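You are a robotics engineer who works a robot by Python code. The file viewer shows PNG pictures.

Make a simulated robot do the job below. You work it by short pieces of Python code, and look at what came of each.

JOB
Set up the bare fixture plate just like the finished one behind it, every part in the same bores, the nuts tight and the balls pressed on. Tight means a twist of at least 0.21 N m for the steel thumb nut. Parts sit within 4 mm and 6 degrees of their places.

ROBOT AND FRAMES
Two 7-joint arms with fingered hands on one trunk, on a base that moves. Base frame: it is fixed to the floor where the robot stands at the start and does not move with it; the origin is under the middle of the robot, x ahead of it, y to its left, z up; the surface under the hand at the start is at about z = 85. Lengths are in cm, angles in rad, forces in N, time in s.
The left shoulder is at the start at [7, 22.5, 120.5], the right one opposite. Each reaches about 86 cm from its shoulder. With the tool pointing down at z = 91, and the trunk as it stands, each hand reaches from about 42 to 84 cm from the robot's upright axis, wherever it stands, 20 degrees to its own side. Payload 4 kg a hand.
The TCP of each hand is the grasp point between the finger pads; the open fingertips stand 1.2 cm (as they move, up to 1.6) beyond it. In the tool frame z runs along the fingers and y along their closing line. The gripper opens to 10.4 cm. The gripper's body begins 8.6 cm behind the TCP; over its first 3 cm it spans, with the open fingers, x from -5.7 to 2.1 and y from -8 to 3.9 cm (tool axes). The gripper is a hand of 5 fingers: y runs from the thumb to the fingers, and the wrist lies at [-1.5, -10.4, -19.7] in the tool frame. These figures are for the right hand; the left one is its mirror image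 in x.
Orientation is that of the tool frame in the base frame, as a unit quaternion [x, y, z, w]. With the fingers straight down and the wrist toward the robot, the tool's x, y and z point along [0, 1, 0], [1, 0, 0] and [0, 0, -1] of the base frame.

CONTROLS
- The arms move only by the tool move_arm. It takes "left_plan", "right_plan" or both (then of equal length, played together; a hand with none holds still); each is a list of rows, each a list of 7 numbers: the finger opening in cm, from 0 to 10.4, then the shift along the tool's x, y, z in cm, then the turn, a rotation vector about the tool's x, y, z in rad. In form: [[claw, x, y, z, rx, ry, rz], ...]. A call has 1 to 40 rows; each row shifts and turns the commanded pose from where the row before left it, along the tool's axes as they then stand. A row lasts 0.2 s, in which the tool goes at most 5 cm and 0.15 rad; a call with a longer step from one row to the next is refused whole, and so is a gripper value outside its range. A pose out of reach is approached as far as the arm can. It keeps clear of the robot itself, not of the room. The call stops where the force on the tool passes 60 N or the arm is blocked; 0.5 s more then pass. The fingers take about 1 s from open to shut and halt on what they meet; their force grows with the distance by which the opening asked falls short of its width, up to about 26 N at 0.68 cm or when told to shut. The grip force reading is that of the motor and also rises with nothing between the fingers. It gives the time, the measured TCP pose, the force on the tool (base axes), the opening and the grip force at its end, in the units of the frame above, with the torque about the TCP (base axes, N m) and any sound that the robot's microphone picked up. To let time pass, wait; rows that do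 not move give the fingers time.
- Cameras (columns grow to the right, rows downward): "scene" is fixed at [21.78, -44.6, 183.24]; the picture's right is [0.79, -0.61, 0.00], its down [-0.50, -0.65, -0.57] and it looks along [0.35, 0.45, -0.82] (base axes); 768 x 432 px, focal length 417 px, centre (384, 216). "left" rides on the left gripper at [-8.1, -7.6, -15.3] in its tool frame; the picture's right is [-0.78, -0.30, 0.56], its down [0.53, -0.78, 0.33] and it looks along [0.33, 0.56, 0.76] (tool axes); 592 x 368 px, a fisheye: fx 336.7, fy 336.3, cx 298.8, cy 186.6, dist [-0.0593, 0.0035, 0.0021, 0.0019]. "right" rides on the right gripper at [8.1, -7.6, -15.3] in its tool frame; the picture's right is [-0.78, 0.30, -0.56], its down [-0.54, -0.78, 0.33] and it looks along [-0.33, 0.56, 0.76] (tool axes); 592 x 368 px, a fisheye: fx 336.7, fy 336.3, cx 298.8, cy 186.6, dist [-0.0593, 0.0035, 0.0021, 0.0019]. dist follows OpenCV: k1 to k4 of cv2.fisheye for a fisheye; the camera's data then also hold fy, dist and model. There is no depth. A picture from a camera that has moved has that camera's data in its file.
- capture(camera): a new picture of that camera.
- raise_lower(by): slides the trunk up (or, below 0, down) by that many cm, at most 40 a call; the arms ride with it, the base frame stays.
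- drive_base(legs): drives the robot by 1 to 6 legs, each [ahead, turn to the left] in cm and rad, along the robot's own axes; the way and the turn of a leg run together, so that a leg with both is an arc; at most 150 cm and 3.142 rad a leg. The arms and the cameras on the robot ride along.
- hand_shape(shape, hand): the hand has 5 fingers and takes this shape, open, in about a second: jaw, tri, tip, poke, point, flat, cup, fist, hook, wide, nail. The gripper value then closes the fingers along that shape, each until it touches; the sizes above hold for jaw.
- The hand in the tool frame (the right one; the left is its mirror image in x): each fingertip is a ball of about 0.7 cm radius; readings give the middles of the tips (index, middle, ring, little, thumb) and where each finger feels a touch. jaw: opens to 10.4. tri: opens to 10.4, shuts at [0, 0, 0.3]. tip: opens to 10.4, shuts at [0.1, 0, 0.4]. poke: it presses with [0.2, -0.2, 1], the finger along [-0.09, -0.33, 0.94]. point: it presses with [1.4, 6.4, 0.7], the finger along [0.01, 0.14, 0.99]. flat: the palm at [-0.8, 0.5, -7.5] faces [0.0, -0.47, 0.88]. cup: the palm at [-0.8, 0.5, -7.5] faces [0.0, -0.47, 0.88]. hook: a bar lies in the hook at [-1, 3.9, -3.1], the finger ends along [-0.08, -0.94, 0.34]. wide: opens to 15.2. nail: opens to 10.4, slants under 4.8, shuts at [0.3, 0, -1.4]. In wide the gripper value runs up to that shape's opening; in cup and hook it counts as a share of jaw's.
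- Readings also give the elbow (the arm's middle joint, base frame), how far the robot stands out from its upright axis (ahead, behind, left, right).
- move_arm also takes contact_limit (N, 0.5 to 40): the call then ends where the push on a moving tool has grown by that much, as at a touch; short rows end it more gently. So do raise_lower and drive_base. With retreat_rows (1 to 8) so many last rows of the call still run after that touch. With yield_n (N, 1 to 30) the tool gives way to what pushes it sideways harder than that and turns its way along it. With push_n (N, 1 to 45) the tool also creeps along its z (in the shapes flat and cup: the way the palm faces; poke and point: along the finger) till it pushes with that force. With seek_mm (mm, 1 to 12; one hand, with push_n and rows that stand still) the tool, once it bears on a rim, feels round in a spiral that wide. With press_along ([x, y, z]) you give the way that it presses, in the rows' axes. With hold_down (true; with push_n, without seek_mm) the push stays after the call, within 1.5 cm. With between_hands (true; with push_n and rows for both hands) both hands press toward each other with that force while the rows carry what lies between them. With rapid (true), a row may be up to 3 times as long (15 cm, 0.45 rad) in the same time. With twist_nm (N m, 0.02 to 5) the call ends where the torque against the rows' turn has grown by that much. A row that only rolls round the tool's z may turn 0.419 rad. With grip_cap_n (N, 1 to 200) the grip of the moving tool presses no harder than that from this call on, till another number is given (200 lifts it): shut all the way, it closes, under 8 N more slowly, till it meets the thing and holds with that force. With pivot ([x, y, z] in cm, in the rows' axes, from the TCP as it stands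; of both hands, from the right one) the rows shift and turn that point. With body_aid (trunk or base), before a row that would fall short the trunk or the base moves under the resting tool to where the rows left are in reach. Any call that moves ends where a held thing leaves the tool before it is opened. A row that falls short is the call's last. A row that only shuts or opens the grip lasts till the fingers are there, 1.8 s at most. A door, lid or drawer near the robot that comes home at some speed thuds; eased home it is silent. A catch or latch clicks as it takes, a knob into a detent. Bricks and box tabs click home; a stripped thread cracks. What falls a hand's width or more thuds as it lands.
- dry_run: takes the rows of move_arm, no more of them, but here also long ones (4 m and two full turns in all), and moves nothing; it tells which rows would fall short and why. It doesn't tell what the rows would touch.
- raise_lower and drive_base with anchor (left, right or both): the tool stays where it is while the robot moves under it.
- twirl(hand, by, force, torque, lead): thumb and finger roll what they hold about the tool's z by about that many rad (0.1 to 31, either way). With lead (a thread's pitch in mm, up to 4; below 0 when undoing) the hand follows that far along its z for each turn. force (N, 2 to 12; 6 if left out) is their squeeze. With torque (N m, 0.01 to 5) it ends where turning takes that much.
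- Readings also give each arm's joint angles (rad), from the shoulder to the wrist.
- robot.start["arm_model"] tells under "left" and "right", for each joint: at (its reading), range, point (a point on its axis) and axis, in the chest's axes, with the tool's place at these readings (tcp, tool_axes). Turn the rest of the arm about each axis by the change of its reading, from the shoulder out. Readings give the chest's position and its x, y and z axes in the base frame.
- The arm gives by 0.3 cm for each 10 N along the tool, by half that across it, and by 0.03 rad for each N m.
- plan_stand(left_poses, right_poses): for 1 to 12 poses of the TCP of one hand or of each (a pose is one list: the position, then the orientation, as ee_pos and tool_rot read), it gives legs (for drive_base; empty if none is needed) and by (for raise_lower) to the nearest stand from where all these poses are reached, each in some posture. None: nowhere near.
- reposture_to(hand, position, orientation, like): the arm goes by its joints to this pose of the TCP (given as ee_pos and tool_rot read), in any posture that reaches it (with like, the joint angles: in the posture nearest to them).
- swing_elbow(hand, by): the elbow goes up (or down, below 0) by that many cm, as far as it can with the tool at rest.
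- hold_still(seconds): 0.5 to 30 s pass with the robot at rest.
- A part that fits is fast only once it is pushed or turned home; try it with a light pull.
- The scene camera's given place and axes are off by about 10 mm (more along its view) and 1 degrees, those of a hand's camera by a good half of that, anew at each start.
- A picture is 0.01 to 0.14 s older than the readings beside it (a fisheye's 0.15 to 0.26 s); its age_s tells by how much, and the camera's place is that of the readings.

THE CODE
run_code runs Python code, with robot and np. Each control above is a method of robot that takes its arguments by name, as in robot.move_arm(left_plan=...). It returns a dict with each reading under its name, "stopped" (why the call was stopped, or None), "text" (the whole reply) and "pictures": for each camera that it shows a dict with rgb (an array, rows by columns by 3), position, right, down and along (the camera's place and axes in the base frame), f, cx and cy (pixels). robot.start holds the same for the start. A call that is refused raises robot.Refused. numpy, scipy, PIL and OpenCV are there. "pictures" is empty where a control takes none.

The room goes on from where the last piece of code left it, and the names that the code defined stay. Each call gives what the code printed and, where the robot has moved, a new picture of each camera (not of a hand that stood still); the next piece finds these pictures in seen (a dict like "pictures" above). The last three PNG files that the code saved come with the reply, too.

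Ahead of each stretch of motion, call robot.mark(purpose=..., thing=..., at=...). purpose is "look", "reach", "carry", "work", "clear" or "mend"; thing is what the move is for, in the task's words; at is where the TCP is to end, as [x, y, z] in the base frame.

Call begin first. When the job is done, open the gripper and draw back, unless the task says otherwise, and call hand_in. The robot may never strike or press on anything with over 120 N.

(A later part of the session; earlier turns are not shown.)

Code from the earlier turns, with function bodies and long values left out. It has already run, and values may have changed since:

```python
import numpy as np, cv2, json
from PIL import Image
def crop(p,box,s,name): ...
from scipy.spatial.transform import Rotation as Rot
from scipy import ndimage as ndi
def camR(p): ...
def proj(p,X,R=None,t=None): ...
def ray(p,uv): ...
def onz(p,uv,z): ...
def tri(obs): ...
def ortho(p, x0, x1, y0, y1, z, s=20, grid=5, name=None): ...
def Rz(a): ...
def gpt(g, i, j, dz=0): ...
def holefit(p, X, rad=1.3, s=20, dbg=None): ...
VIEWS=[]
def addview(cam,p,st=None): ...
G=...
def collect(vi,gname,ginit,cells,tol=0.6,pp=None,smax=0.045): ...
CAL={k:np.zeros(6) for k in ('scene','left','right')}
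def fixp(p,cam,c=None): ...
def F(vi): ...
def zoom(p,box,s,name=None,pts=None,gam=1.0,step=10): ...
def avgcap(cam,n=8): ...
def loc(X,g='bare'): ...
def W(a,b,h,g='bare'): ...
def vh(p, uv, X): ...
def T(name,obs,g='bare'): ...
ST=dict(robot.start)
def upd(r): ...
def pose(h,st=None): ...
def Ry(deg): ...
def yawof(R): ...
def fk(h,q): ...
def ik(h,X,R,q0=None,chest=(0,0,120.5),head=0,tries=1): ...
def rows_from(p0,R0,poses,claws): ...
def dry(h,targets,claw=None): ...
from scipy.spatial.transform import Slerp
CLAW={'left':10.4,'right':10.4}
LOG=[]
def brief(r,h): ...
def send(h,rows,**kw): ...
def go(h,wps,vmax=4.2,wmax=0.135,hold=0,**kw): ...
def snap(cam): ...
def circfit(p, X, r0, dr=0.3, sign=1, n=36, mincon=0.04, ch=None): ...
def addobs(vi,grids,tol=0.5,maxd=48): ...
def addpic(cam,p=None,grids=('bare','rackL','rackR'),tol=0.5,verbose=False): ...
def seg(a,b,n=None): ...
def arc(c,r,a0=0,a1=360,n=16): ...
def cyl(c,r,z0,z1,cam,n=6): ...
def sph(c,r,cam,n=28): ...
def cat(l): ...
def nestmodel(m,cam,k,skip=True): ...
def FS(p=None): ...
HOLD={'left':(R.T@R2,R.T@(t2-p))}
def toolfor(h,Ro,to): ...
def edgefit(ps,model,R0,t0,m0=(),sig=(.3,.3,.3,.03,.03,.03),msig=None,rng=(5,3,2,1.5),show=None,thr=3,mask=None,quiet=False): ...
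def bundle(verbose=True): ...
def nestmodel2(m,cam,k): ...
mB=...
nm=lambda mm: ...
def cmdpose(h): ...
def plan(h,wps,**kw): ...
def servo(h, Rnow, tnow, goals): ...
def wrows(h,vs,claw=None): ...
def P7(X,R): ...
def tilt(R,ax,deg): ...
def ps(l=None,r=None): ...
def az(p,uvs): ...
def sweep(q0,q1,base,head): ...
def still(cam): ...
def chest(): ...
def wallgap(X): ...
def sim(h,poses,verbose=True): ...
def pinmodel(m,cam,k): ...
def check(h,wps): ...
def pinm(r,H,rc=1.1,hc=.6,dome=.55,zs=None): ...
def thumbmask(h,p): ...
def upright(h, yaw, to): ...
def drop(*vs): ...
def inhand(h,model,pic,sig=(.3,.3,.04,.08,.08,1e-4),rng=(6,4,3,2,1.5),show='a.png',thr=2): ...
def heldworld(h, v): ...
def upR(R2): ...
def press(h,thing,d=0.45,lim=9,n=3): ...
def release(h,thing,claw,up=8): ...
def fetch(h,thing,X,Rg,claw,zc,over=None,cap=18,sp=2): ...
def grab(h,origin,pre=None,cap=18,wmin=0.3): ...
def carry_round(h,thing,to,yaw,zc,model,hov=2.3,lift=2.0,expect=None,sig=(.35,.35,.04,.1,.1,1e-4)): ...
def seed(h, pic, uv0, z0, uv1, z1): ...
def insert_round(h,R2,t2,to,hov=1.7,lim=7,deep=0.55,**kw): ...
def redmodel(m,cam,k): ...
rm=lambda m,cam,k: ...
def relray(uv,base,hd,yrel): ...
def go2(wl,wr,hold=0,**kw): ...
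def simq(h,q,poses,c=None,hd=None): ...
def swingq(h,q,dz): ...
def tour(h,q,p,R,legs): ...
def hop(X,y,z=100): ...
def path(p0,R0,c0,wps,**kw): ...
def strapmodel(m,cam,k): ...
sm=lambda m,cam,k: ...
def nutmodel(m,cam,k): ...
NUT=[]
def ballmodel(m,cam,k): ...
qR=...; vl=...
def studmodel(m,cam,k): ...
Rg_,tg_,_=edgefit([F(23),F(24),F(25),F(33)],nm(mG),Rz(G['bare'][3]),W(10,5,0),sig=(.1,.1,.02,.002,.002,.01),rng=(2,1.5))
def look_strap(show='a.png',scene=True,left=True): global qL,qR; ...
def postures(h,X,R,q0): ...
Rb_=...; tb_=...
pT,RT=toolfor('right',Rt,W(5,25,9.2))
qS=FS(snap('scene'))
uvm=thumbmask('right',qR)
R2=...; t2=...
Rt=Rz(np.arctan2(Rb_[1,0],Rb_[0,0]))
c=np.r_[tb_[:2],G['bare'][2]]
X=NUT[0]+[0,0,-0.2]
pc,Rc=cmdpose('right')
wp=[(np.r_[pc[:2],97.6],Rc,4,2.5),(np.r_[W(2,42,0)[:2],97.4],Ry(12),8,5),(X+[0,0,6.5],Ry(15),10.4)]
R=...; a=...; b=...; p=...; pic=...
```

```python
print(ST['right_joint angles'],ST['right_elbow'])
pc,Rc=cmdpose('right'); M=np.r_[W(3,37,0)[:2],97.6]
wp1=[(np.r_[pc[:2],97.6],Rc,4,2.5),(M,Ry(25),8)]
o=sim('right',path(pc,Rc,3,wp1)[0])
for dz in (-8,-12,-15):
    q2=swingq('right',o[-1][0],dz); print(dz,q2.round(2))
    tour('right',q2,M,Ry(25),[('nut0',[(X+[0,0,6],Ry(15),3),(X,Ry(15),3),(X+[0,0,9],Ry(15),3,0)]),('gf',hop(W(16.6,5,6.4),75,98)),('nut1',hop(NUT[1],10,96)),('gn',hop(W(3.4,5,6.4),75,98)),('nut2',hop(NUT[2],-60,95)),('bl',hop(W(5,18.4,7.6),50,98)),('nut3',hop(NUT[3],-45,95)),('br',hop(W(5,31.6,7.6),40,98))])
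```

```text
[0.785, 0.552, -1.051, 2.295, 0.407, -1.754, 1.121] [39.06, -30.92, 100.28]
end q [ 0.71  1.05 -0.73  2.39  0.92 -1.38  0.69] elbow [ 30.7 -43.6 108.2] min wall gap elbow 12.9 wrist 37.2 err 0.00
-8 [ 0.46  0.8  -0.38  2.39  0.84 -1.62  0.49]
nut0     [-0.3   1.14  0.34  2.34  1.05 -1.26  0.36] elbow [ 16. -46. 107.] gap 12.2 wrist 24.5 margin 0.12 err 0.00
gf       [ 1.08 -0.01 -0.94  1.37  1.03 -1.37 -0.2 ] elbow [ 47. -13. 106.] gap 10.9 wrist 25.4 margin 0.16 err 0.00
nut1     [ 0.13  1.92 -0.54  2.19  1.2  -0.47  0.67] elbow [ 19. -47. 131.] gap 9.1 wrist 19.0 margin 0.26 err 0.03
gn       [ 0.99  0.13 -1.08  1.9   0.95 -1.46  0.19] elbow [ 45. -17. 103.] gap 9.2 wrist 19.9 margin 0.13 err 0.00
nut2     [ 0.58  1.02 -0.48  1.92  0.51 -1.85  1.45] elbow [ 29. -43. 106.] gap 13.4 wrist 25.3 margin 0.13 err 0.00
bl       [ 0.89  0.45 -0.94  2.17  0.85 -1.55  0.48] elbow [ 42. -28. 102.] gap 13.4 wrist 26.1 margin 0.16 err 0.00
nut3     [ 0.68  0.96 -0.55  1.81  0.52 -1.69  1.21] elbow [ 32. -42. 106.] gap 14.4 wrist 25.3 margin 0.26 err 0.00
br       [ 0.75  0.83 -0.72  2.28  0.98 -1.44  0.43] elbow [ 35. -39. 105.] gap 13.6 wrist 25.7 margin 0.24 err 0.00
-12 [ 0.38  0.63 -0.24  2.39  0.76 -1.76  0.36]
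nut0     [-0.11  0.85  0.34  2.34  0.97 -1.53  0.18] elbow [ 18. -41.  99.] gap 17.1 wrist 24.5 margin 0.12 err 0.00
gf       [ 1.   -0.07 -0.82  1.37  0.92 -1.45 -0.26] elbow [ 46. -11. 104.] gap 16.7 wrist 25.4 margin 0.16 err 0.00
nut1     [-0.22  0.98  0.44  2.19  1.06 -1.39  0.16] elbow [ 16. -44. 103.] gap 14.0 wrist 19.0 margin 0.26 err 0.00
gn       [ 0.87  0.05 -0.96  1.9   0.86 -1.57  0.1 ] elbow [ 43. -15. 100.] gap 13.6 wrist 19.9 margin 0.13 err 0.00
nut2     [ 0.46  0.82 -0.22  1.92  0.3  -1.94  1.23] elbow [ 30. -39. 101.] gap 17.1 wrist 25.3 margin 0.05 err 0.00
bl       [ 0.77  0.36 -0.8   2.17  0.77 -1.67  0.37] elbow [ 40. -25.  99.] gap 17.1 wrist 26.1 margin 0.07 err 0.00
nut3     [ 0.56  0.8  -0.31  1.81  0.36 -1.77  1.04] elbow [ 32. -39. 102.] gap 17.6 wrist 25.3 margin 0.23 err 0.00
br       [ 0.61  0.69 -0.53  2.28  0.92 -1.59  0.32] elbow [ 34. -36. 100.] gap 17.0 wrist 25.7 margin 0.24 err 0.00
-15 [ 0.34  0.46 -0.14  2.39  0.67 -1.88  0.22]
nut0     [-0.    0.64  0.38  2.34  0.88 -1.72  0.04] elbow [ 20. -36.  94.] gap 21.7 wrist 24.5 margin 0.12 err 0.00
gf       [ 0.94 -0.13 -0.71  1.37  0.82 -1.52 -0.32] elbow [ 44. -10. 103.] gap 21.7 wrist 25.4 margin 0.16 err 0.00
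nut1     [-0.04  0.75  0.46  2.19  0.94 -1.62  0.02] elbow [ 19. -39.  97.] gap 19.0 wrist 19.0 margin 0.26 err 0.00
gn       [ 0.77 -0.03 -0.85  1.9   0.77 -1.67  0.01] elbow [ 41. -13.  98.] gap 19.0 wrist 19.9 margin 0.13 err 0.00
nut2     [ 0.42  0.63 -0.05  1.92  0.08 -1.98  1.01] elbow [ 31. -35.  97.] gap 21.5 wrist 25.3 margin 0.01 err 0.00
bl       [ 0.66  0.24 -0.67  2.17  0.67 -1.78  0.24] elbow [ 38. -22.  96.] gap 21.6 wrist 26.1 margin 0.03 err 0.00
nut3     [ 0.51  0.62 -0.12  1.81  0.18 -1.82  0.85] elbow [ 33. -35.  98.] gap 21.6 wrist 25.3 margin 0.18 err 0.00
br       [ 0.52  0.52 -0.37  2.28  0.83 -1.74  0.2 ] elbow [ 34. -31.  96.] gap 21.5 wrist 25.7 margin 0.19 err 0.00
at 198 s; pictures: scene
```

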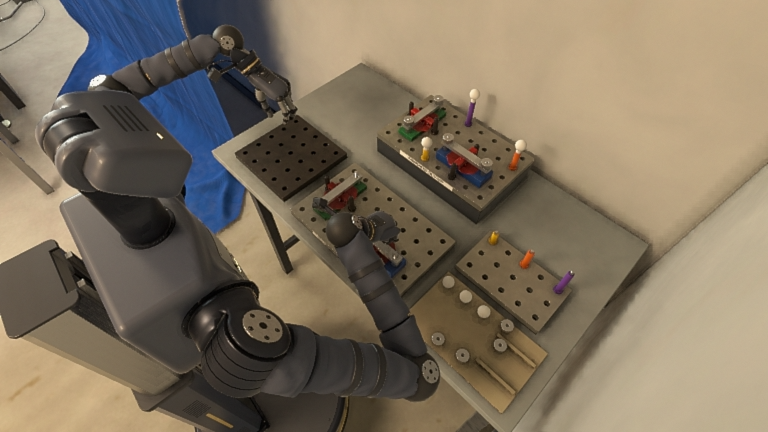

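```python
def nutm(m,cam,k): return cat([arc([0,0,0],1.5,n=36),arc([0,0,0],.4,n=14)])
def see_nut(n,show='a.png'):
    pic=snap('right'); q=fixp(pic,'right')
    a,b,_=edgefit([q],nutm,np.eye(3),NUT[n],sig=(.3,.3,.01,.002,.002,1e-4),rng=(5,3,2,1.5),show=show,mask=thumbmask('right',q)); p,R=pose('right'); print('nut in tool',R.T@(b-p)); return b
r=go('right',[(np.r_[pc[:2],97.6],Rc,4,2.5),(M,Ry(25),10.4)])
r=upd(robot.swing_elbow(hand='right',by=-12)); print(ST['right_elbow'],ST['right_joint angles'])
r=upd(robot.hand_shape(shape='tip',hand='right')); CLAW['right']=min(ST['right_opening'],10.4); print(ST['right_fingertips'])
wp=[(X+[0,0,8],Ry(15),5.0,4),(X+[0,0,1.7],Ry(15),4.3,0,2)]
if check('right',wp):
    r=go('right',wp,hold=1); print(ST['right_fingertips'],ST['right_elbow']); b=see_nut(0)
```

```text
right t199.9 pos [ 53.22 -11.36  97.51] loc [ 2.94 36.87 10.31] yaw 24.91 tilt [ 0.1  -0.06] F [0.2, 0.3, 0.2] M [0.0, -0.02, -0.02] open 9.73 gf 0.1  right joints allow a turn about the tool's z of: [1.92, -3.84]
[29.76, -34.34, 96.38] [0.386, 0.625, -0.25, 2.389, 0.752, -1.766, 0.365]
[[0.05, 5.77, 0.17], [-0.92, -0.43, -4.09], [-2.51, -0.69, -5.6], [-3.57, -0.84, -6.19], [-0.03, -5.89, 0.26]]
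end q [-0.24  0.72  0.28  2.27  0.81 -1.38  0.06] elbow [ 14.1 -38.2  96.1] min wall gap elbow 17.9 wrist 24.5 err 0.00
9 rows: every row is in reach
right t205.2 pos [ 51.14 -26.06  88.61] loc [-1.02 51.18  1.41] yaw 15.27 tilt [-0.16 -0.02] F [0.1, 0.2, -0.6] M [-0.02, 0.02, 0.01] open 4.27 gf 0.0  right joints allow a turn about the tool's z of: [1.745, -3.665]
[[0.01, 2.79, 0.44], [-0.96, -0.38, -4.71], [-2.5, -0.66, -5.45], [-3.57, -0.84, -6.19], [-0.02, -3.01, 0.25]] [14.18, -37.86, 95.98]
fit dx [-0.242  0.179 -0.001] deg [-0.001  0.007  0.   ] m [] | sd [0.009 0.007 0.01 ] [0.113 0.113 0.006] n [48] med px 0.24
nut in tool [-0.066 -0.111  1.472]
at 205 s; pictures: scene, right, a.png
```

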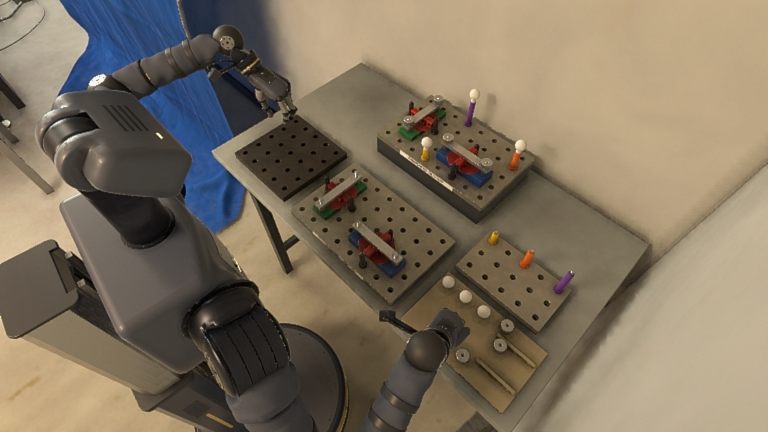

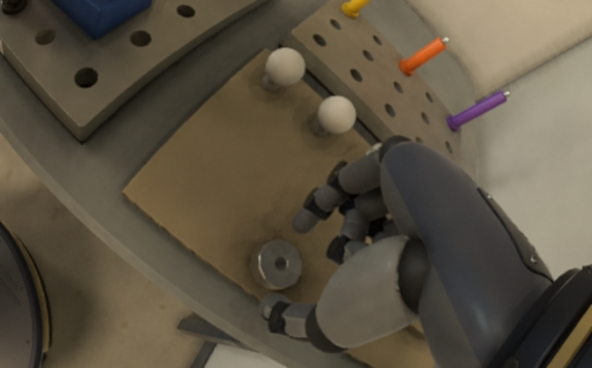

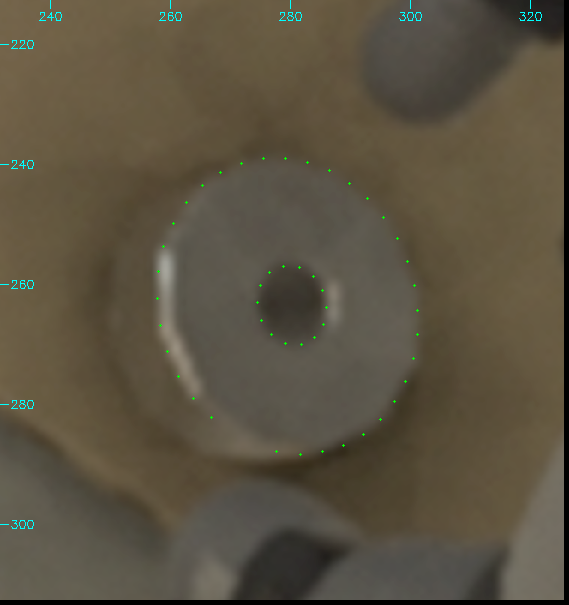

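```python
def take_nut(b,cap=7):
    p,R=pose('right'); o=R.T@(b-p); d=o-np.array([0,-0.08,-0.13]); c=CLAW['right']
    r=send('right',[[c,d[0]*.6,d[1]*.6,d[2]*.3,0,0,0],[c,d[0]*.4,d[1]*.4,d[2]*.42,0,0,0],[c-.3,0,0,d[2]*.28,0,0,0],[0,0,0,0,0,0,0],[0,0,0,0,0,0,0]],grip_cap_n=cap)
    if r['stopped'] or ST['right_opening']<2.3: raise Exception('grip failed')
    p,R=pose('right'); HOLD['right']=(R.T,R.T@(b-p)); print('  ',HOLD['right'][1],ST['right_fingertips'])
    inhand('right',nutm,snap('right'),sig=(.2,.2,.03,.01,.01,1e-4),rng=(4,3,2,1.5),show=None)
def carry_nut(to,yaw,zc):
    robot.mark(purpose='carry',thing='thumb nut',at=(to+[0,0,1.4]).tolist())
    pT,RT=upright('right',yaw,to+[0,0,2.15]); pc,Rc=cmdpose('right')
    wp=[(pc+[0,0,1.2],Rc,0,0,0.9),(np.r_[pc[:2],zc],Rc,0,5),(np.r_[pT[:2],zc],RT,0,2),(pT,RT,0,0,1.5)]
    if not check('right',wp): raise Exception('not in reach')
    r=go('right',wp,hold=1)
    pic=snap('right'); v=addpic('right',pic); inhand('right',nutm,pic,sig=(.2,.2,.04,.04,.04,1e-4),rng=(4,3,2,1.5)); return v,heldworld('right',v)
zp=G['bare'][2]
TOP={'gf':np.r_[(tg_+Rg_@[6.6,0,0])[:2],zp+6.5],'gn':np.r_[(tg_+Rg_@[-6.6,0,0])[:2],zp+6.5],'bl':np.r_[(tb_+Rb_@[6.6,0,0])[:2],zp+7.72],'br':np.r_[(tb_+Rb_@[-6.6,0,0])[:2],zp+7.72]}
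take_nut(b)
v,(R2,t2)=carry_nut(TOP['gf'],80,98.5)
qL=fixp(snap('left'),'left',CAL['left']+VIEWS[vl]['d'])
Image.fromarray(np.hstack([zoom(F(v),(225,215,345,315),6,gam=.7,pts=[TOP['gf']]),zoom(qL,(255,20,345,95),8,gam=.7,pts=np.vstack([[TOP['gf']],t2+arc([0,0,0],1.5,n=24)[0]@R2.T]))])).save('b.png')
```

```text
right t207.4 pos [ 51.2  -26.21  87.03] loc [-0.98 51.33 -0.17] yaw 14.86 tilt [-0.09  0.07] F [-0.2, 0.1, 0.9] M [-0.02, -0.01, -0.02] open 2.36 gf 6.9  right_touch: [[0.04, 1.47, 0.38], -, -, -, [-0.21, -1.57, 0.29]] | right joints allow a turn about the tool's z of: [1.745, -3.665]
   [ 0.094 -0.135 -0.108] [[-0.05, 1.86, 0.41], [-0.89, -0.35, -5.07], [-2.43, -0.73, -5.87], [-3.6, -0.68, -6.45], [-0.05, -2.04, 0.29]]
fit dx [ 0.206 -0.149  0.023] deg [-0.5   -0.497  0.   ] m [] | sd [0.018 0.012 0.028] [0.453 0.427 0.006] n [45] med px 0.21
  in tool [-0.103  0.026 -0.131] axis deg [ 0.702 -0.422]
end q [ 0.99 -0.07 -0.83  1.32  0.97 -1.43 -0.37] elbow [ 45.4 -11.4 103.4] min wall gap elbow 16.7 wrist 24.4 err 0.00
20 rows: every row is in reach
right t211.8 pos [62.59 22.03 95.64] loc [16.55  4.97  8.44] yaw 79.90 tilt [-0.6  -0.29] F [-1.2, 0.4, -0.9] M [0.03, 0.01, -0.03] open 2.41 gf 6.5  right_touch: [[0.19, 1.44, 0.4], -, -, -, [-0.09, -1.38, 0.29]] | right joints allow a turn about the tool's z of: [1.745, -1.047]
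view 39 {'bare': 9, 'rackL': 13, 'rackR': 0}
d [ 0.101 -0.12  -0.259 -0.     0.    -0.001]
fit dx [ 0.002  0.16  -0.007] deg [1.169 1.727 0.   ] m [] | sd [0.022 0.016 0.038] [0.774 0.689 0.006] n [38] med px 0.21
  in tool [ 0.051  0.069 -0.123] axis deg [-0.871  0.948]
  held at [16.456  4.888  8.863] lean deg [ 1.709 -0.893]  shift by view [-0.063 -0.009  0.298]
at 212 s; pictures: scene, right, a.png, b.png
```

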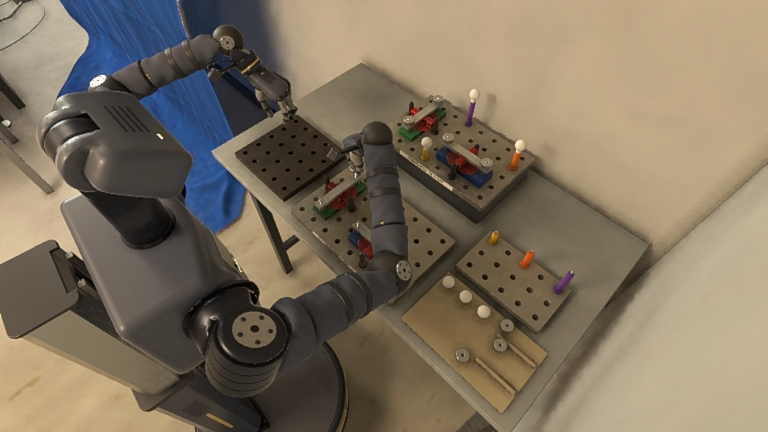

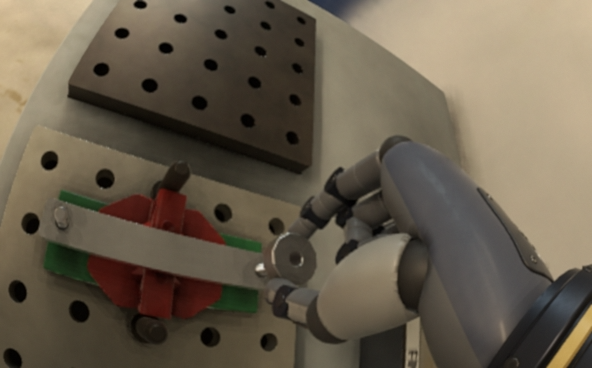

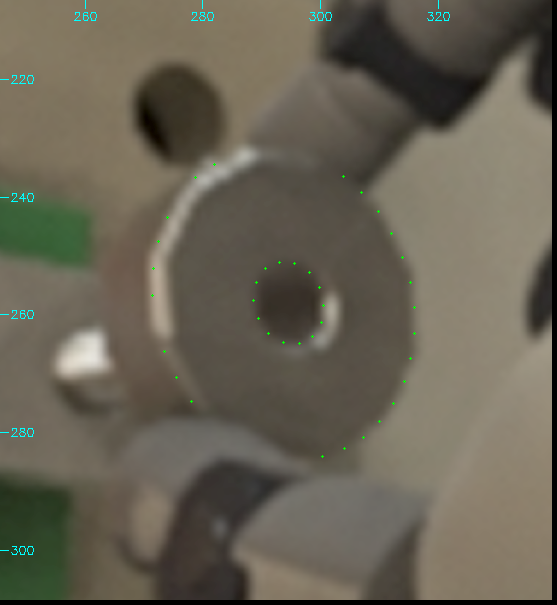

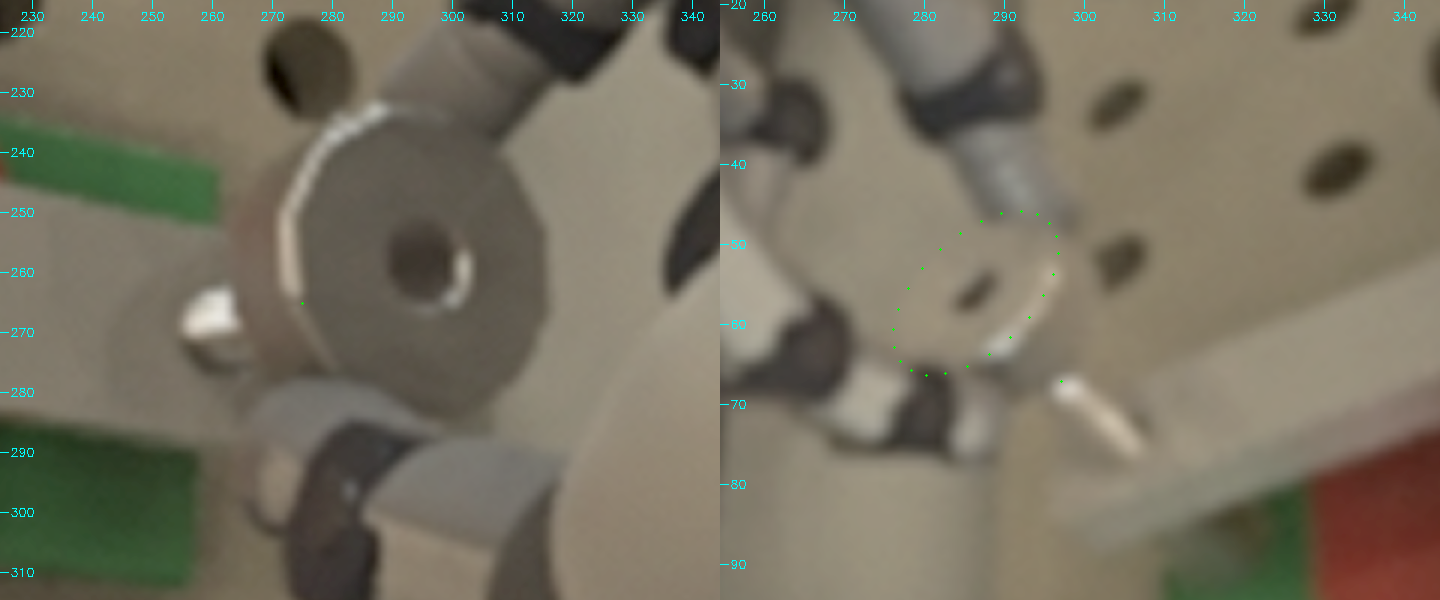

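```python
def lower_nut(R2,t2,to,lim=3,depth=1.3):
    pc,Rc=cmdpose('right'); p,R=pose('right'); Q=Ry(yawof(R))@R.T
    tb=t2-0.8*R2[:,2]   # middle of the nut
    g=lambda dz:(to+[0,0,dz]+Q@(pc-tb),Q@Rc,0,0,0.3)
    r=go('right',[g(1.15),g(0.8-depth)],contact_limit=lim,hold=1)
    p,R=pose('right'); print('nut top over stud top %.2f'%((p+R@HOLD['right'][1])[2]-to[2])); return r
def look_nut(to,left=True,name='b.png'):
    pic=snap('right'); v=addpic('right',pic); inhand('right',nutm,pic,sig=(.2,.2,.04,.04,.04,1e-4),rng=(4,3,2,1.5),show=None); R2,t2=heldworld('right',v)
    ims=[zoom(F(v),(225,215,345,315),6,gam=.7,pts=[to])]
    if left:
        qL=fixp(snap('left'),'left',CAL['left']+VIEWS[vl]['d']); u=proj(qL,to)[0].astype(int); ims.append(zoom(qL,(u[0]-45,u[1]-40,u[0]+45,u[1]+35),8,gam=.7,pts=np.vstack([[to],t2+arc([0,0,0],1.5,n=24)[0]@R2.T])))
    Image.fromarray(np.hstack(ims)).save(name); return R2,t2
r=lower_nut(R2,t2,TOP['gf'])
R2,t2=look_nut(TOP['gf'])
```

```text
right t214.3 pos [62.77 22.16 93.78] loc [16.74  4.86  6.58] yaw 80.02 tilt [-0.23  0.02] F [0.3, -0.4, 1.3] M [-0.01, 0.0, -0.02] open 2.41 gf 7.3 STOPPED: stopped in row 9 (right hand): the force on the tool changed by as much as was asked; the commanded pose now lies on the row's line, as far along as the tool got right_touch: [[0.18, 1.49, 0.33], -, -, -, [-0.04, -1.38, 0.27]] | right joints allow a turn about the tool's z of: [1.571, -1.047] | stopped in row 9 (right hand): the force on the tool changed by as much as was asked; the commanded pose now lies on the row's line, as far along as the tool got
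nut top over stud top 0.21
view 40 {'bare': 7, 'rackL': 13, 'rackR': 0}
d [-0.11  -0.068  0.048 -0.001  0.001 -0.001]
fit dx [-0.163 -0.154  0.009] deg [-1.164 -1.099  0.   ] m [] | sd [0.024 0.016 0.037] [0.728 0.724 0.006] n [42] med px 0.19
  in tool [-0.055 -0.128 -0.134] axis deg [0.536 0.185]
  held at [16.676  4.935  6.645] lean deg [-0.288 -0.335]  shift by view [-0.08   0.054 -0.068]
at 214 s; pictures: scene, right, b.png
```

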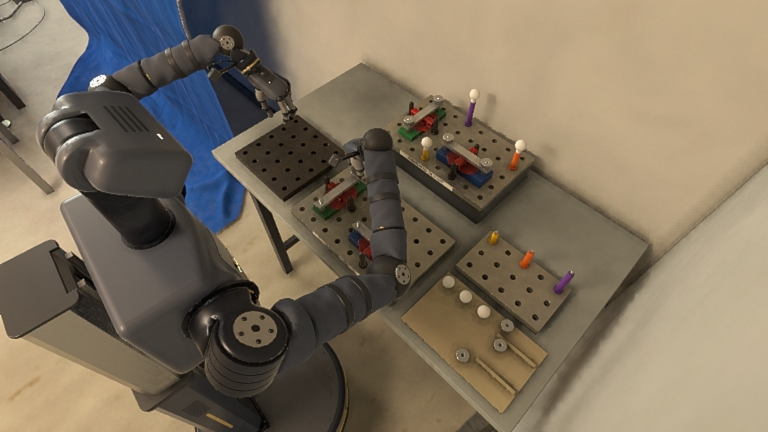

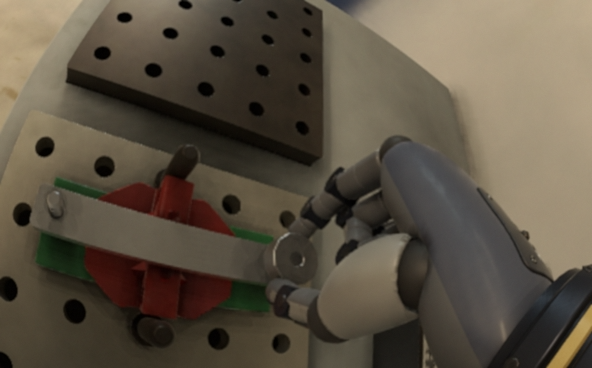

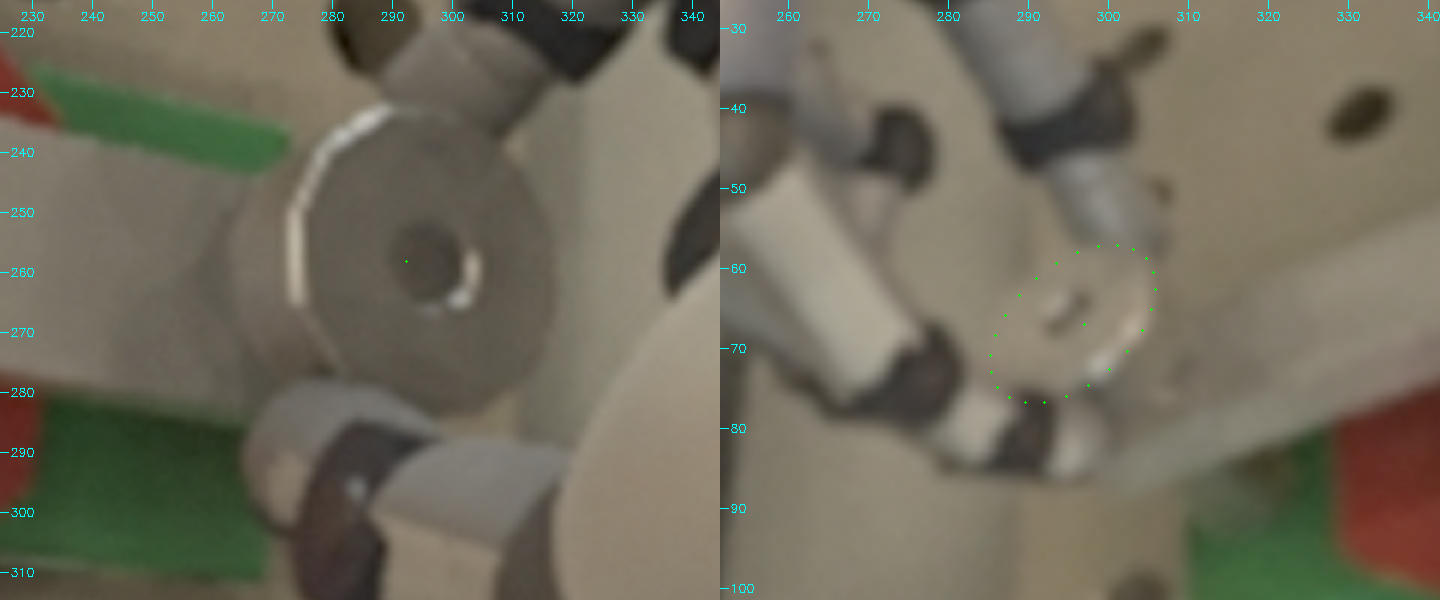

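```python
robot.mark(purpose='work',thing='thumb nut',at=(TOP['gf']+[0,0,-0.45]).tolist())
def twirl(**kw):
    r=upd(robot.twirl(hand='right',**kw)); LOG.append(r); CLAW['right']=min(ST['right_opening'],10.4); brief(r,'right'); return r
r=twirl(by=12.5,force=6,torque=0.28,lead=1.25); print(r['text'])
def nut_height(to,views,h0,show='b.png'):
    _,t,_=edgefit(views,nutm,np.eye(3),np.r_[to[:2],zp+h0],sig=(.04,.04,.4,.003,.003,1e-4),rng=(4,3,2,1.5),show=show,mask=thumbmask('right',views[0])); print('nut top',loc(t)); return t
def both():
    v=addpic('right',snap('right')); return [F(v),fixp(snap('left'),'left',CAL['left']+VIEWS[vl]['d'])]
t=nut_height(TOP['gf'],both(),6.5)
```

```text
right t250.3 pos [62.74 22.03 93.52] loc [16.69  4.99  6.32] yaw 80.02 tilt [-0.23  0.02] F [-0.2, 0.5, -0.2] M [-0.02, 0.02, -0.02] open 2.81 gf 0.0  fingers rolled: 12.549 | strokes: 18
clock: 250.3
left_ee_pos: [53.13, 44.95, 103.13]
left_tool_rot: [0.966, 0.259, -0.001, 0.0]
left_ft_force: [-0.2, -1.2, -0.2]
left_moment: [-0.02, 0.0, -0.01]
left_opening: 3.63
left_gripper_force: 0.1
left_shape: tri
left_fingertips: [[-0.93, 2.51, 0.38], [0.94, 2.62, 0.4], [2.63, -0.71, -5.55], [3.51, -0.81, -6.22], [0.07, -2.62, 0.23]]
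left_joint angles: [0.539, 1.415, -0.354, 1.838, 1.929, -1.311, -0.759]
left_elbow: [19.66, 61.75, 116.15]
right_ee_pos: [62.74, 22.03, 93.52]
right_tool_rot: [0.087, 0.996, 0.0, -0.002]
right_ft_force: [-0.2, 0.5, -0.2]
right_moment: [-0.02, 0.02, -0.02]
right_opening: 2.81
right_gripper_force: 0.0
right_shape: tip
right_fingertips: [[0.96, 2.15, 0.41], [-0.78, -0.28, -5.19], [-2.5, -0.58, -5.97], [-3.7, -0.6, -6.63], [-0.93, -2.15, 0.41]]
right_joint angles: [1.033, 0.002, -0.979, 1.307, 1.077, -1.297, -0.342]
right_elbow: [46.36, -13.49, 104.5]
trunk travel left (down, up): [-69.7, 24.3]
robot x, y, heading: [9.8, 6.53, 0.031]
stands out: [60.1, 27.0, 61.7, 30.8]
chest position: [9.53, 6.32, 120.3]
chest axes: [[0.9995, 0.0309, -0.0001], [-0.0309, 0.9995, -0.0002], [0.0001, 0.0002, 1.0]]
fingers rolled: 12.549
strokes: 18
view 41 {'bare': 7, 'rackL': 13, 'rackR': 0}
d [-0.1   -0.024  0.07  -0.    -0.    -0.   ]
fit dx [ 0.083  0.001 -0.009] deg [-0.046  0.011 -0.   ] m [] | sd [0.011 0.008 0.017] [0.166 0.161 0.006] n [48, 30] med px 0.36
nut top [16.615  4.947  6.486]
at 250 s; pictures: scene, right, b.png
```

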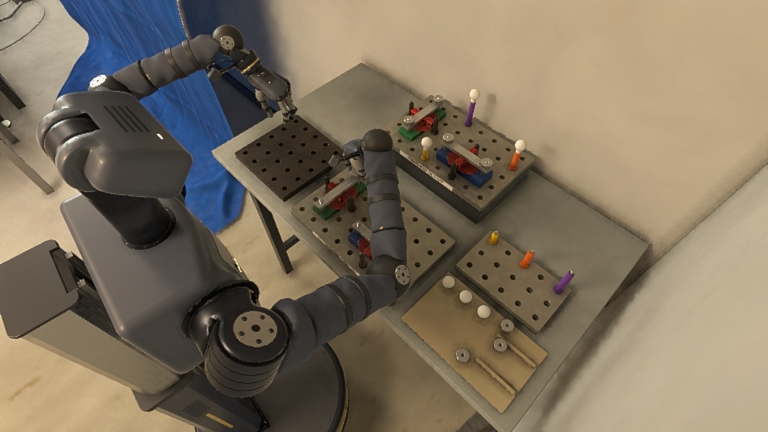

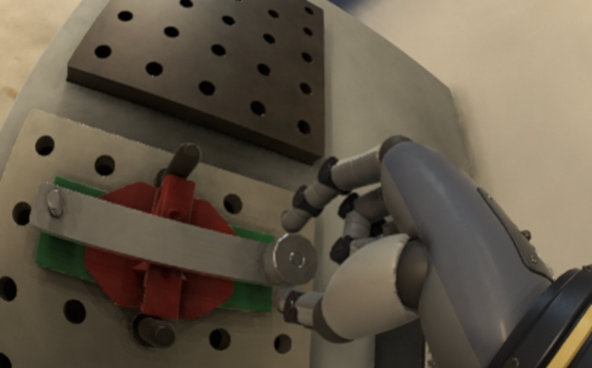

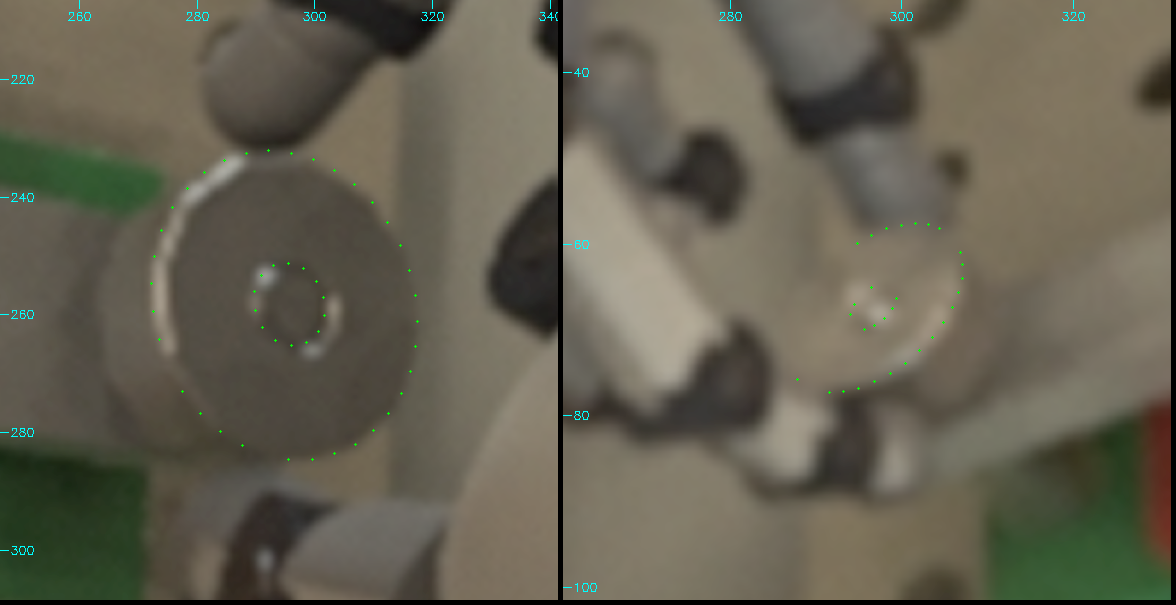

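```python
r=twirl(by=20,force=6,torque=0.30,lead=1.25); print(r['text'].split('chest axes')[1]); print(ST['right_fingertips'])
t=nut_height(TOP['gf'],both(),6.25)
```

```text
right t311.9 pos [62.77 22.08 93.22] loc [16.72  4.94  6.02] yaw 80.02 tilt [-0.23  0.02] F [0.3, 0.4, -0.1] M [0.0, -0.02, 0.03] open 3.28 gf 0.0  fingers rolled: 19.879 | strokes: 30
: [[0.9995, 0.0308, -0.0002], [-0.0308, 0.9995, -0.0002], [0.0002, 0.0002, 1.0]]
fingers rolled: 19.879
strokes: 30
[[0.69, 2.3, 0.42], [-0.71, -0.26, -5.07], [-2.5, -0.58, -5.97], [-3.64, -0.7, -6.41], [-0.68, -2.13, 0.33]]
view 42 {'bare': 7, 'rackL': 13, 'rackR': 0}
d [-0.078  0.018  0.019  0.     0.    -0.002]
fit dx [ 0.053 -0.099 -0.056] deg [-0.053  0.004  0.   ] m [] | sd [0.012 0.008 0.017] [0.167 0.165 0.006] n [39, 39] med px 0.37
nut top [16.57   5.044  6.19 ]
at 312 s; pictures: scene, right, b.png
```

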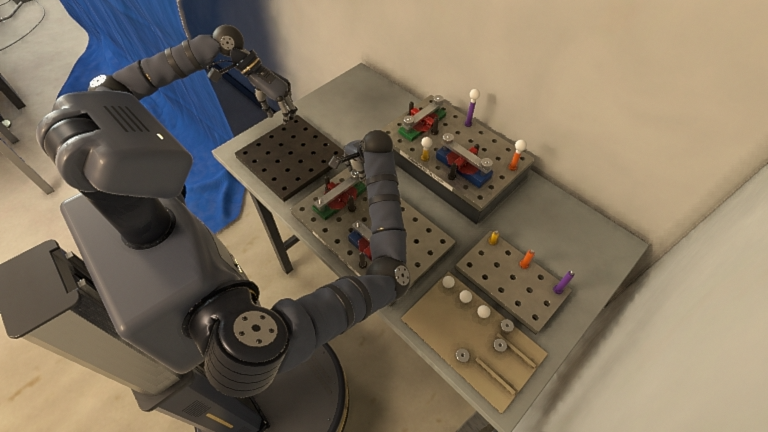

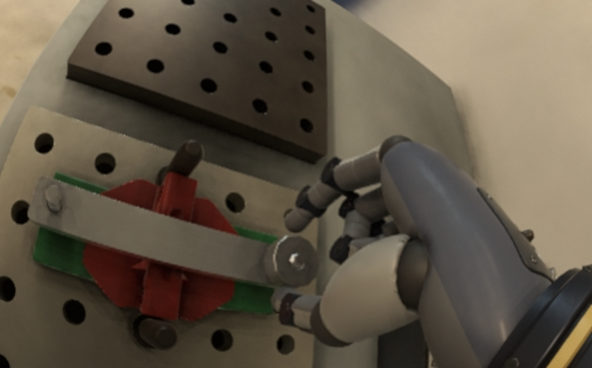

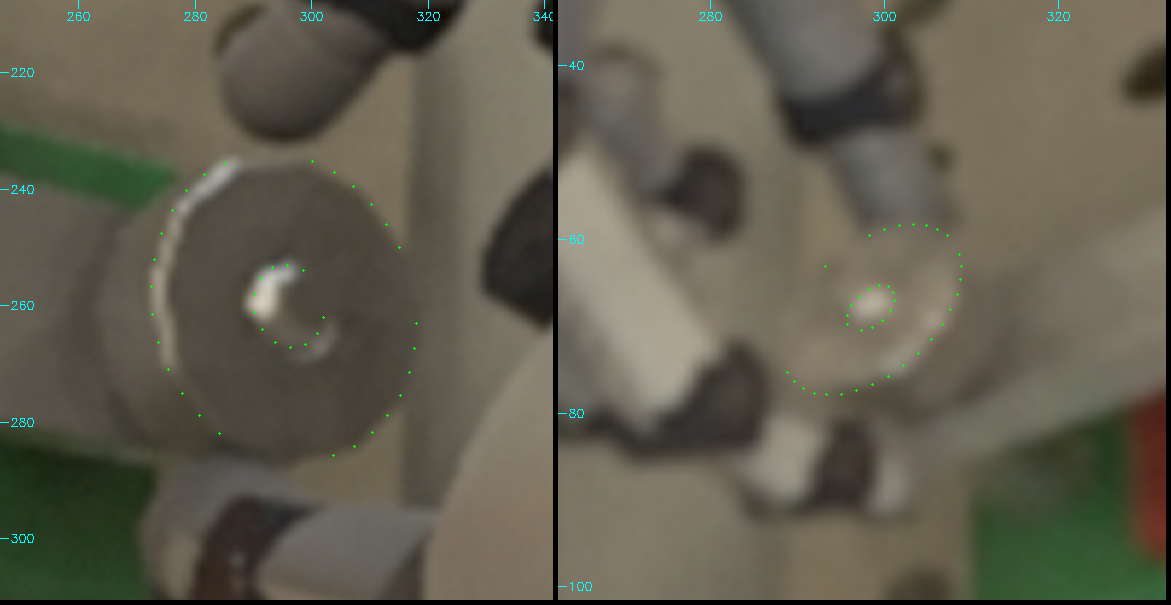

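```python
r=twirl(by=4,force=10,torque=0.30,lead=1.25); print(r['text'].split('chest axes')[1]); print(ST['right_fingertips'])
t=nut_height(TOP['gf'],both(),6.2)
```

```text
right t346.0 pos [62.61 21.29 92.97] loc [16.45  5.7   5.77] yaw 27.90 tilt [ 0.04 -0.16] F [0.8, 0.9, 0.0] M [-0.02, 0.02, -0.01] open 2.91 gf 0.1  right_touch: [[0.29, 1.63, 0.45], -, -, -, -] | fingers rolled: 4.014 | strokes: 5
: [[0.9995, 0.0308, -0.0003], [-0.0308, 0.9995, -0.0003], [0.0003, 0.0003, 1.0]]
fingers rolled: 4.014
strokes: 5
[[0.09, 2.25, 0.44], [-0.85, -0.3, -5.94], [-2.37, -0.45, -6.42], [-3.72, -0.53, -7.01], [-0.11, -1.91, 0.32]]
view 43 {'bare': 6, 'rackL': 8, 'rackR': 0}
d [-0.117 -0.081 -0.066 -0.    -0.002 -0.001]
fit dx [ 0.059 -0.027 -0.015] deg [-0.083 -0.043 -0.   ] m [] | sd [0.017 0.01  0.025] [0.166 0.164 0.006] n [41, 37] med px 0.34
nut top [16.588  4.969  6.179]
at 346 s; pictures: scene, right, b.png
```

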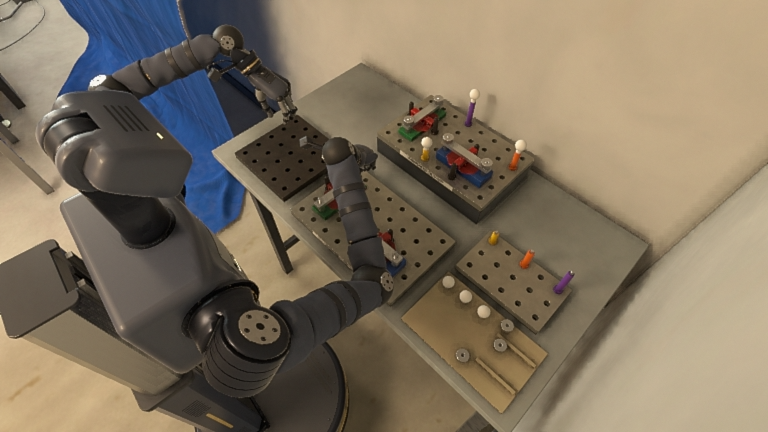

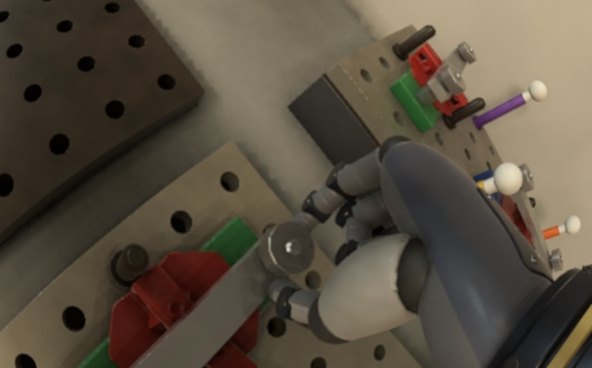

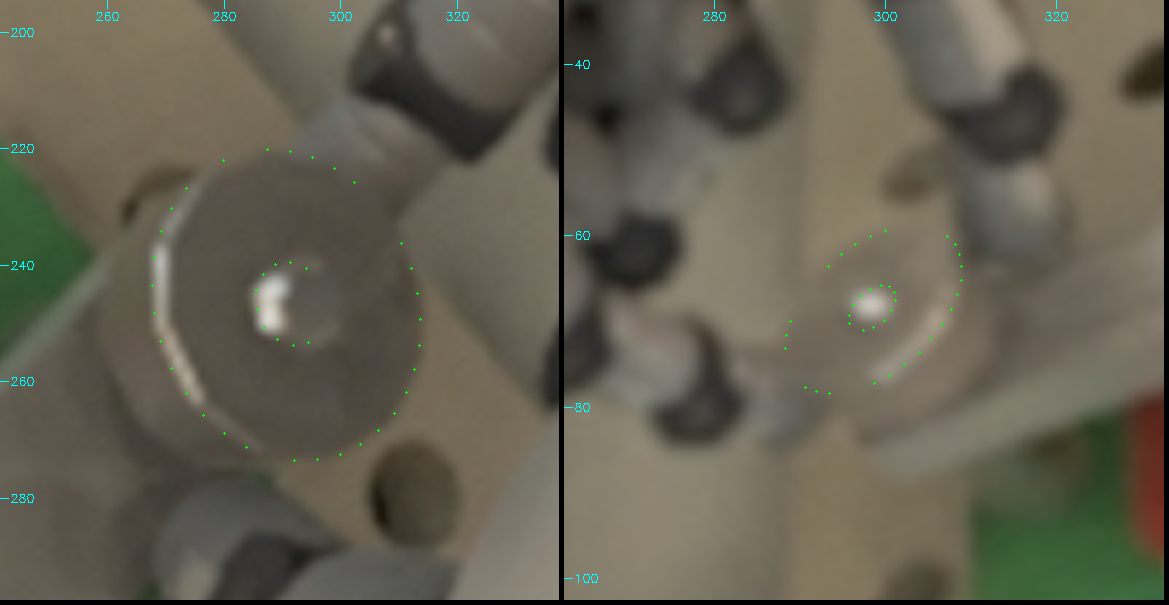

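```python
robot.mark(purpose='mend',thing='thumb nut',at=np.r_[t[:2],zp+6.05].tolist())
Rw=Ry(75); Xn=np.r_[t[:2],zp+6.1]+Rw@np.array([0,0.08,0])+W(0.08,0,0)-W(0,0,0)
r=go('right',[(Xn+[0,0,0.05],Ry(45),4.0,0.3,0.6),(Xn,Rw,3.9,0,0.6)],hold=1)
pic=snap('right'); q=fixp(pic,'right')
_,b,_=edgefit([q],nutm,np.eye(3),t,sig=(.3,.3,.01,.002,.002,1e-4),rng=(5,3,2,1.5),mask=thumbmask('right',q)); p,R=pose('right'); o=R.T@(b-p); print('nut in tool',o)
robot.mark(purpose='work',thing='thumb nut',at=Xn.tolist())
r=send('right',[[3.4,o[0],o[1]+0.08,0,0,0,0],[0,0,0,0,0,0,0],[0,0,0,0,0,0,0]],grip_cap_n=200); print(ST['right_fingertips'])
pic0=snap('right')
r=send('right',[[0,0,0,0,0,0,0.04]]*8+[[0,0,0,0,0,0,0]]*2,twist_nm=0.30); print(ST['right_fingertips'])
Image.fromarray(np.hstack([zoom(x,(235,195,345,315),6,gam=.7) for x in (pic0,snap('right'))])).save('b.png')
```

```text
right t354.4 pos [62.67 22.25 93.31] loc [16.64  4.75  6.11] yaw 71.70 tilt [0.15 0.21] F [-0.9, -0.7, -1.1] M [-0.02, 0.03, -0.01] open 3.99 gf 0.0  right joints allow a turn about the tool's z of: [1.571, -1.047]
right t355.7 pos [62.69 22.14 93.25] loc [16.64  4.87  6.05] yaw 75.05 tilt [0.01 0.11] F [-0.4, 0.0, 0.8] M [0.03, -0.01, -0.03] open 3.99 gf 0.0  right joints allow a turn about the tool's z of: [1.571, -1.047]
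fit dx [-0.064  0.113 -0.001] deg [-0.008  0.003 -0.   ] m [] | sd [0.01 0.01 0.01] [0.114 0.112 0.006] n [40] med px 0.31
nut in tool [ 0.104 -0.024 -0.132]
right t357.7 pos [62.48 22.24 93.27] loc [16.45  4.74  6.07] yaw 75.05 tilt [0. 0.] F [-2.1, -0.1, 0.3] M [0.0, 0.02, -0.01] open 2.50 gf 19.8  right_touch: [[0.07, 1.14, 0.3], -, -, -, [-0.16, -1.58, 0.22]] | right joints allow a turn about the tool's z of: [1.571, -1.047]
[[0.22, 1.49, 0.27], [-0.78, -0.46, -5.45], [-2.45, -0.7, -6.19], [-3.59, -0.68, -6.79], [0.11, -2.11, 0.21]]
right t361.2 pos [62.26 22.88 93.54] loc [16.31  4.08  6.34] yaw 57.23 tilt [-0.09  0.5 ] F [-3.4, 3.5, 2.6] M [-0.01, 0.03, 0.01] open 0.72 gf 15.2 STOPPED: stopped in row 10 (right hand): the held thing left the tool; the commanded pose is now the measured one right_touch: [-, -, -, -, [-0.02, -0.63, 0.24]] | right joints allow a turn about the tool's z of: [1.222, -1.396] | stopped in row 10 (right hand): the held thing left the tool; the commanded pose is now the measured one
[[0.01, 1.49, 0.43], [-0.91, -0.38, -4.71], [-2.45, -0.64, -5.59], [-3.57, -0.77, -6.12], [0.58, -0.42, 0.23]]
at 362 s; pictures: scene, right, b.png
```

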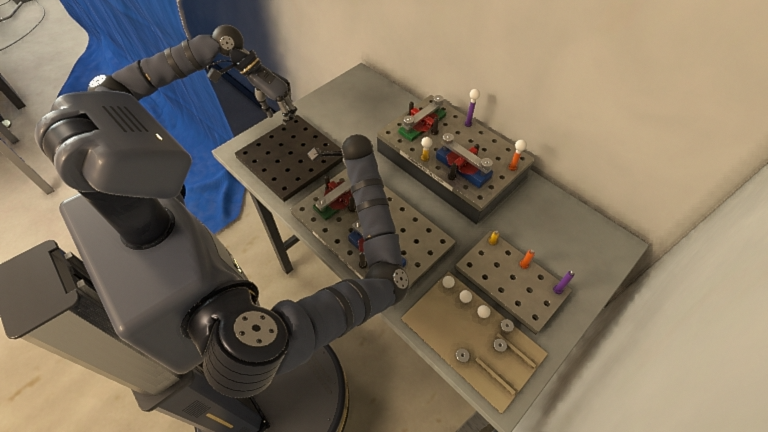

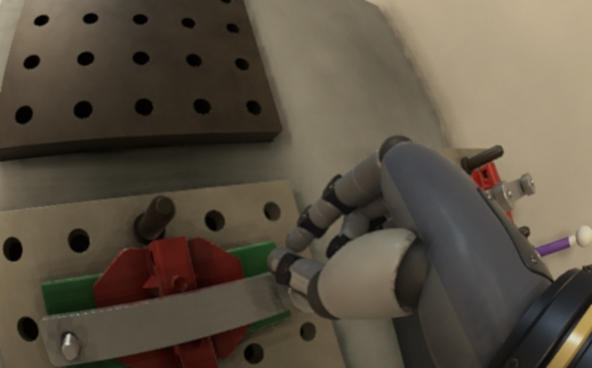

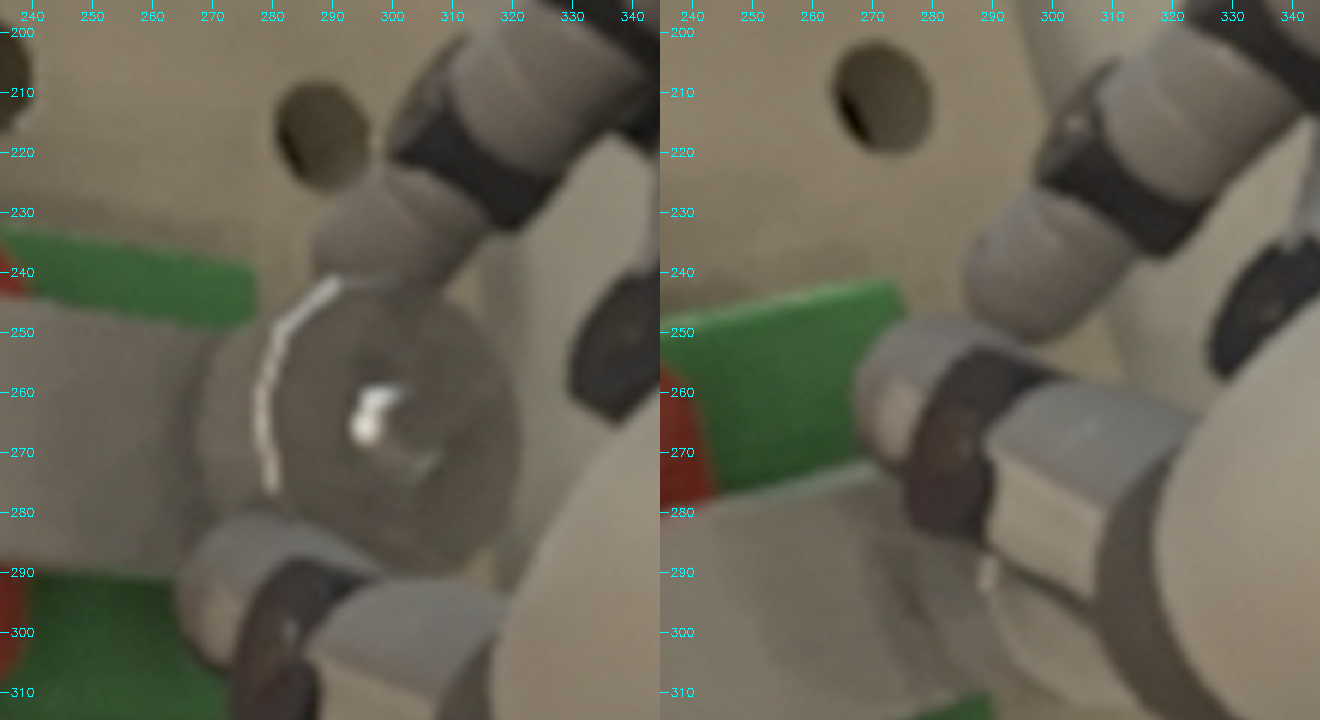

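```python
def facets(q,c,name=None):
    img=q['rgb'].astype(float).mean(2); an=np.radians(np.arange(0,360,2)); rs=np.linspace(1.2,1.8,61)
    P=np.c_[(c[0]+np.outer(np.cos(an),rs)).ravel(),(c[1]+np.outer(np.sin(an),rs)).ravel(),np.full(len(an)*61,c[2])]; uv=proj(q,P)
    return ndi.map_coordinates(img,[uv[:,1],uv[:,0]],order=3).reshape(len(an),61)
def topview(q,c,s=110,r=2.1):
    im=ortho(q,c[0]-r,c[0]+r,c[1]-r,c[1]+r,c[2],s=s,grid=0); im=np.clip((im/255.)**.7*300,0,255).astype(np.uint8); n=im.shape[0]//2
    for a in range(0,360,30): cv2.line(im,(int(n+1.75*s*np.cos(np.radians(a))),int(n+1.75*s*np.sin(np.radians(a)))),(int(n+2*s*np.cos(np.radians(a))),int(n+2*s*np.sin(np.radians(a)))),(0,255,255),1)
    return im[:460,:460]
ims=[]
for q,h in ((F(41),6.486),(F(42),6.19),(F(43),6.18),(fixp(pic0,'right'),6.18)):
    _,c,_=edgefit([q],nutm,np.eye(3),np.r_[t[:2],zp+h],sig=(.3,.3,.01,.002,.002,1e-4),rng=(4,3,2,1.5),quiet=True); ims.append(topview(q,c))
Image.fromarray(np.vstack([np.hstack(ims[:2]),np.hstack(ims[2:])])).save('a.png')
p,R=pose('right'); print('nut in tool',R.T@(t-p))
```

```text
nut in tool [-0.787 -0.506  0.149]
at 362 s; pictures: a.png
```

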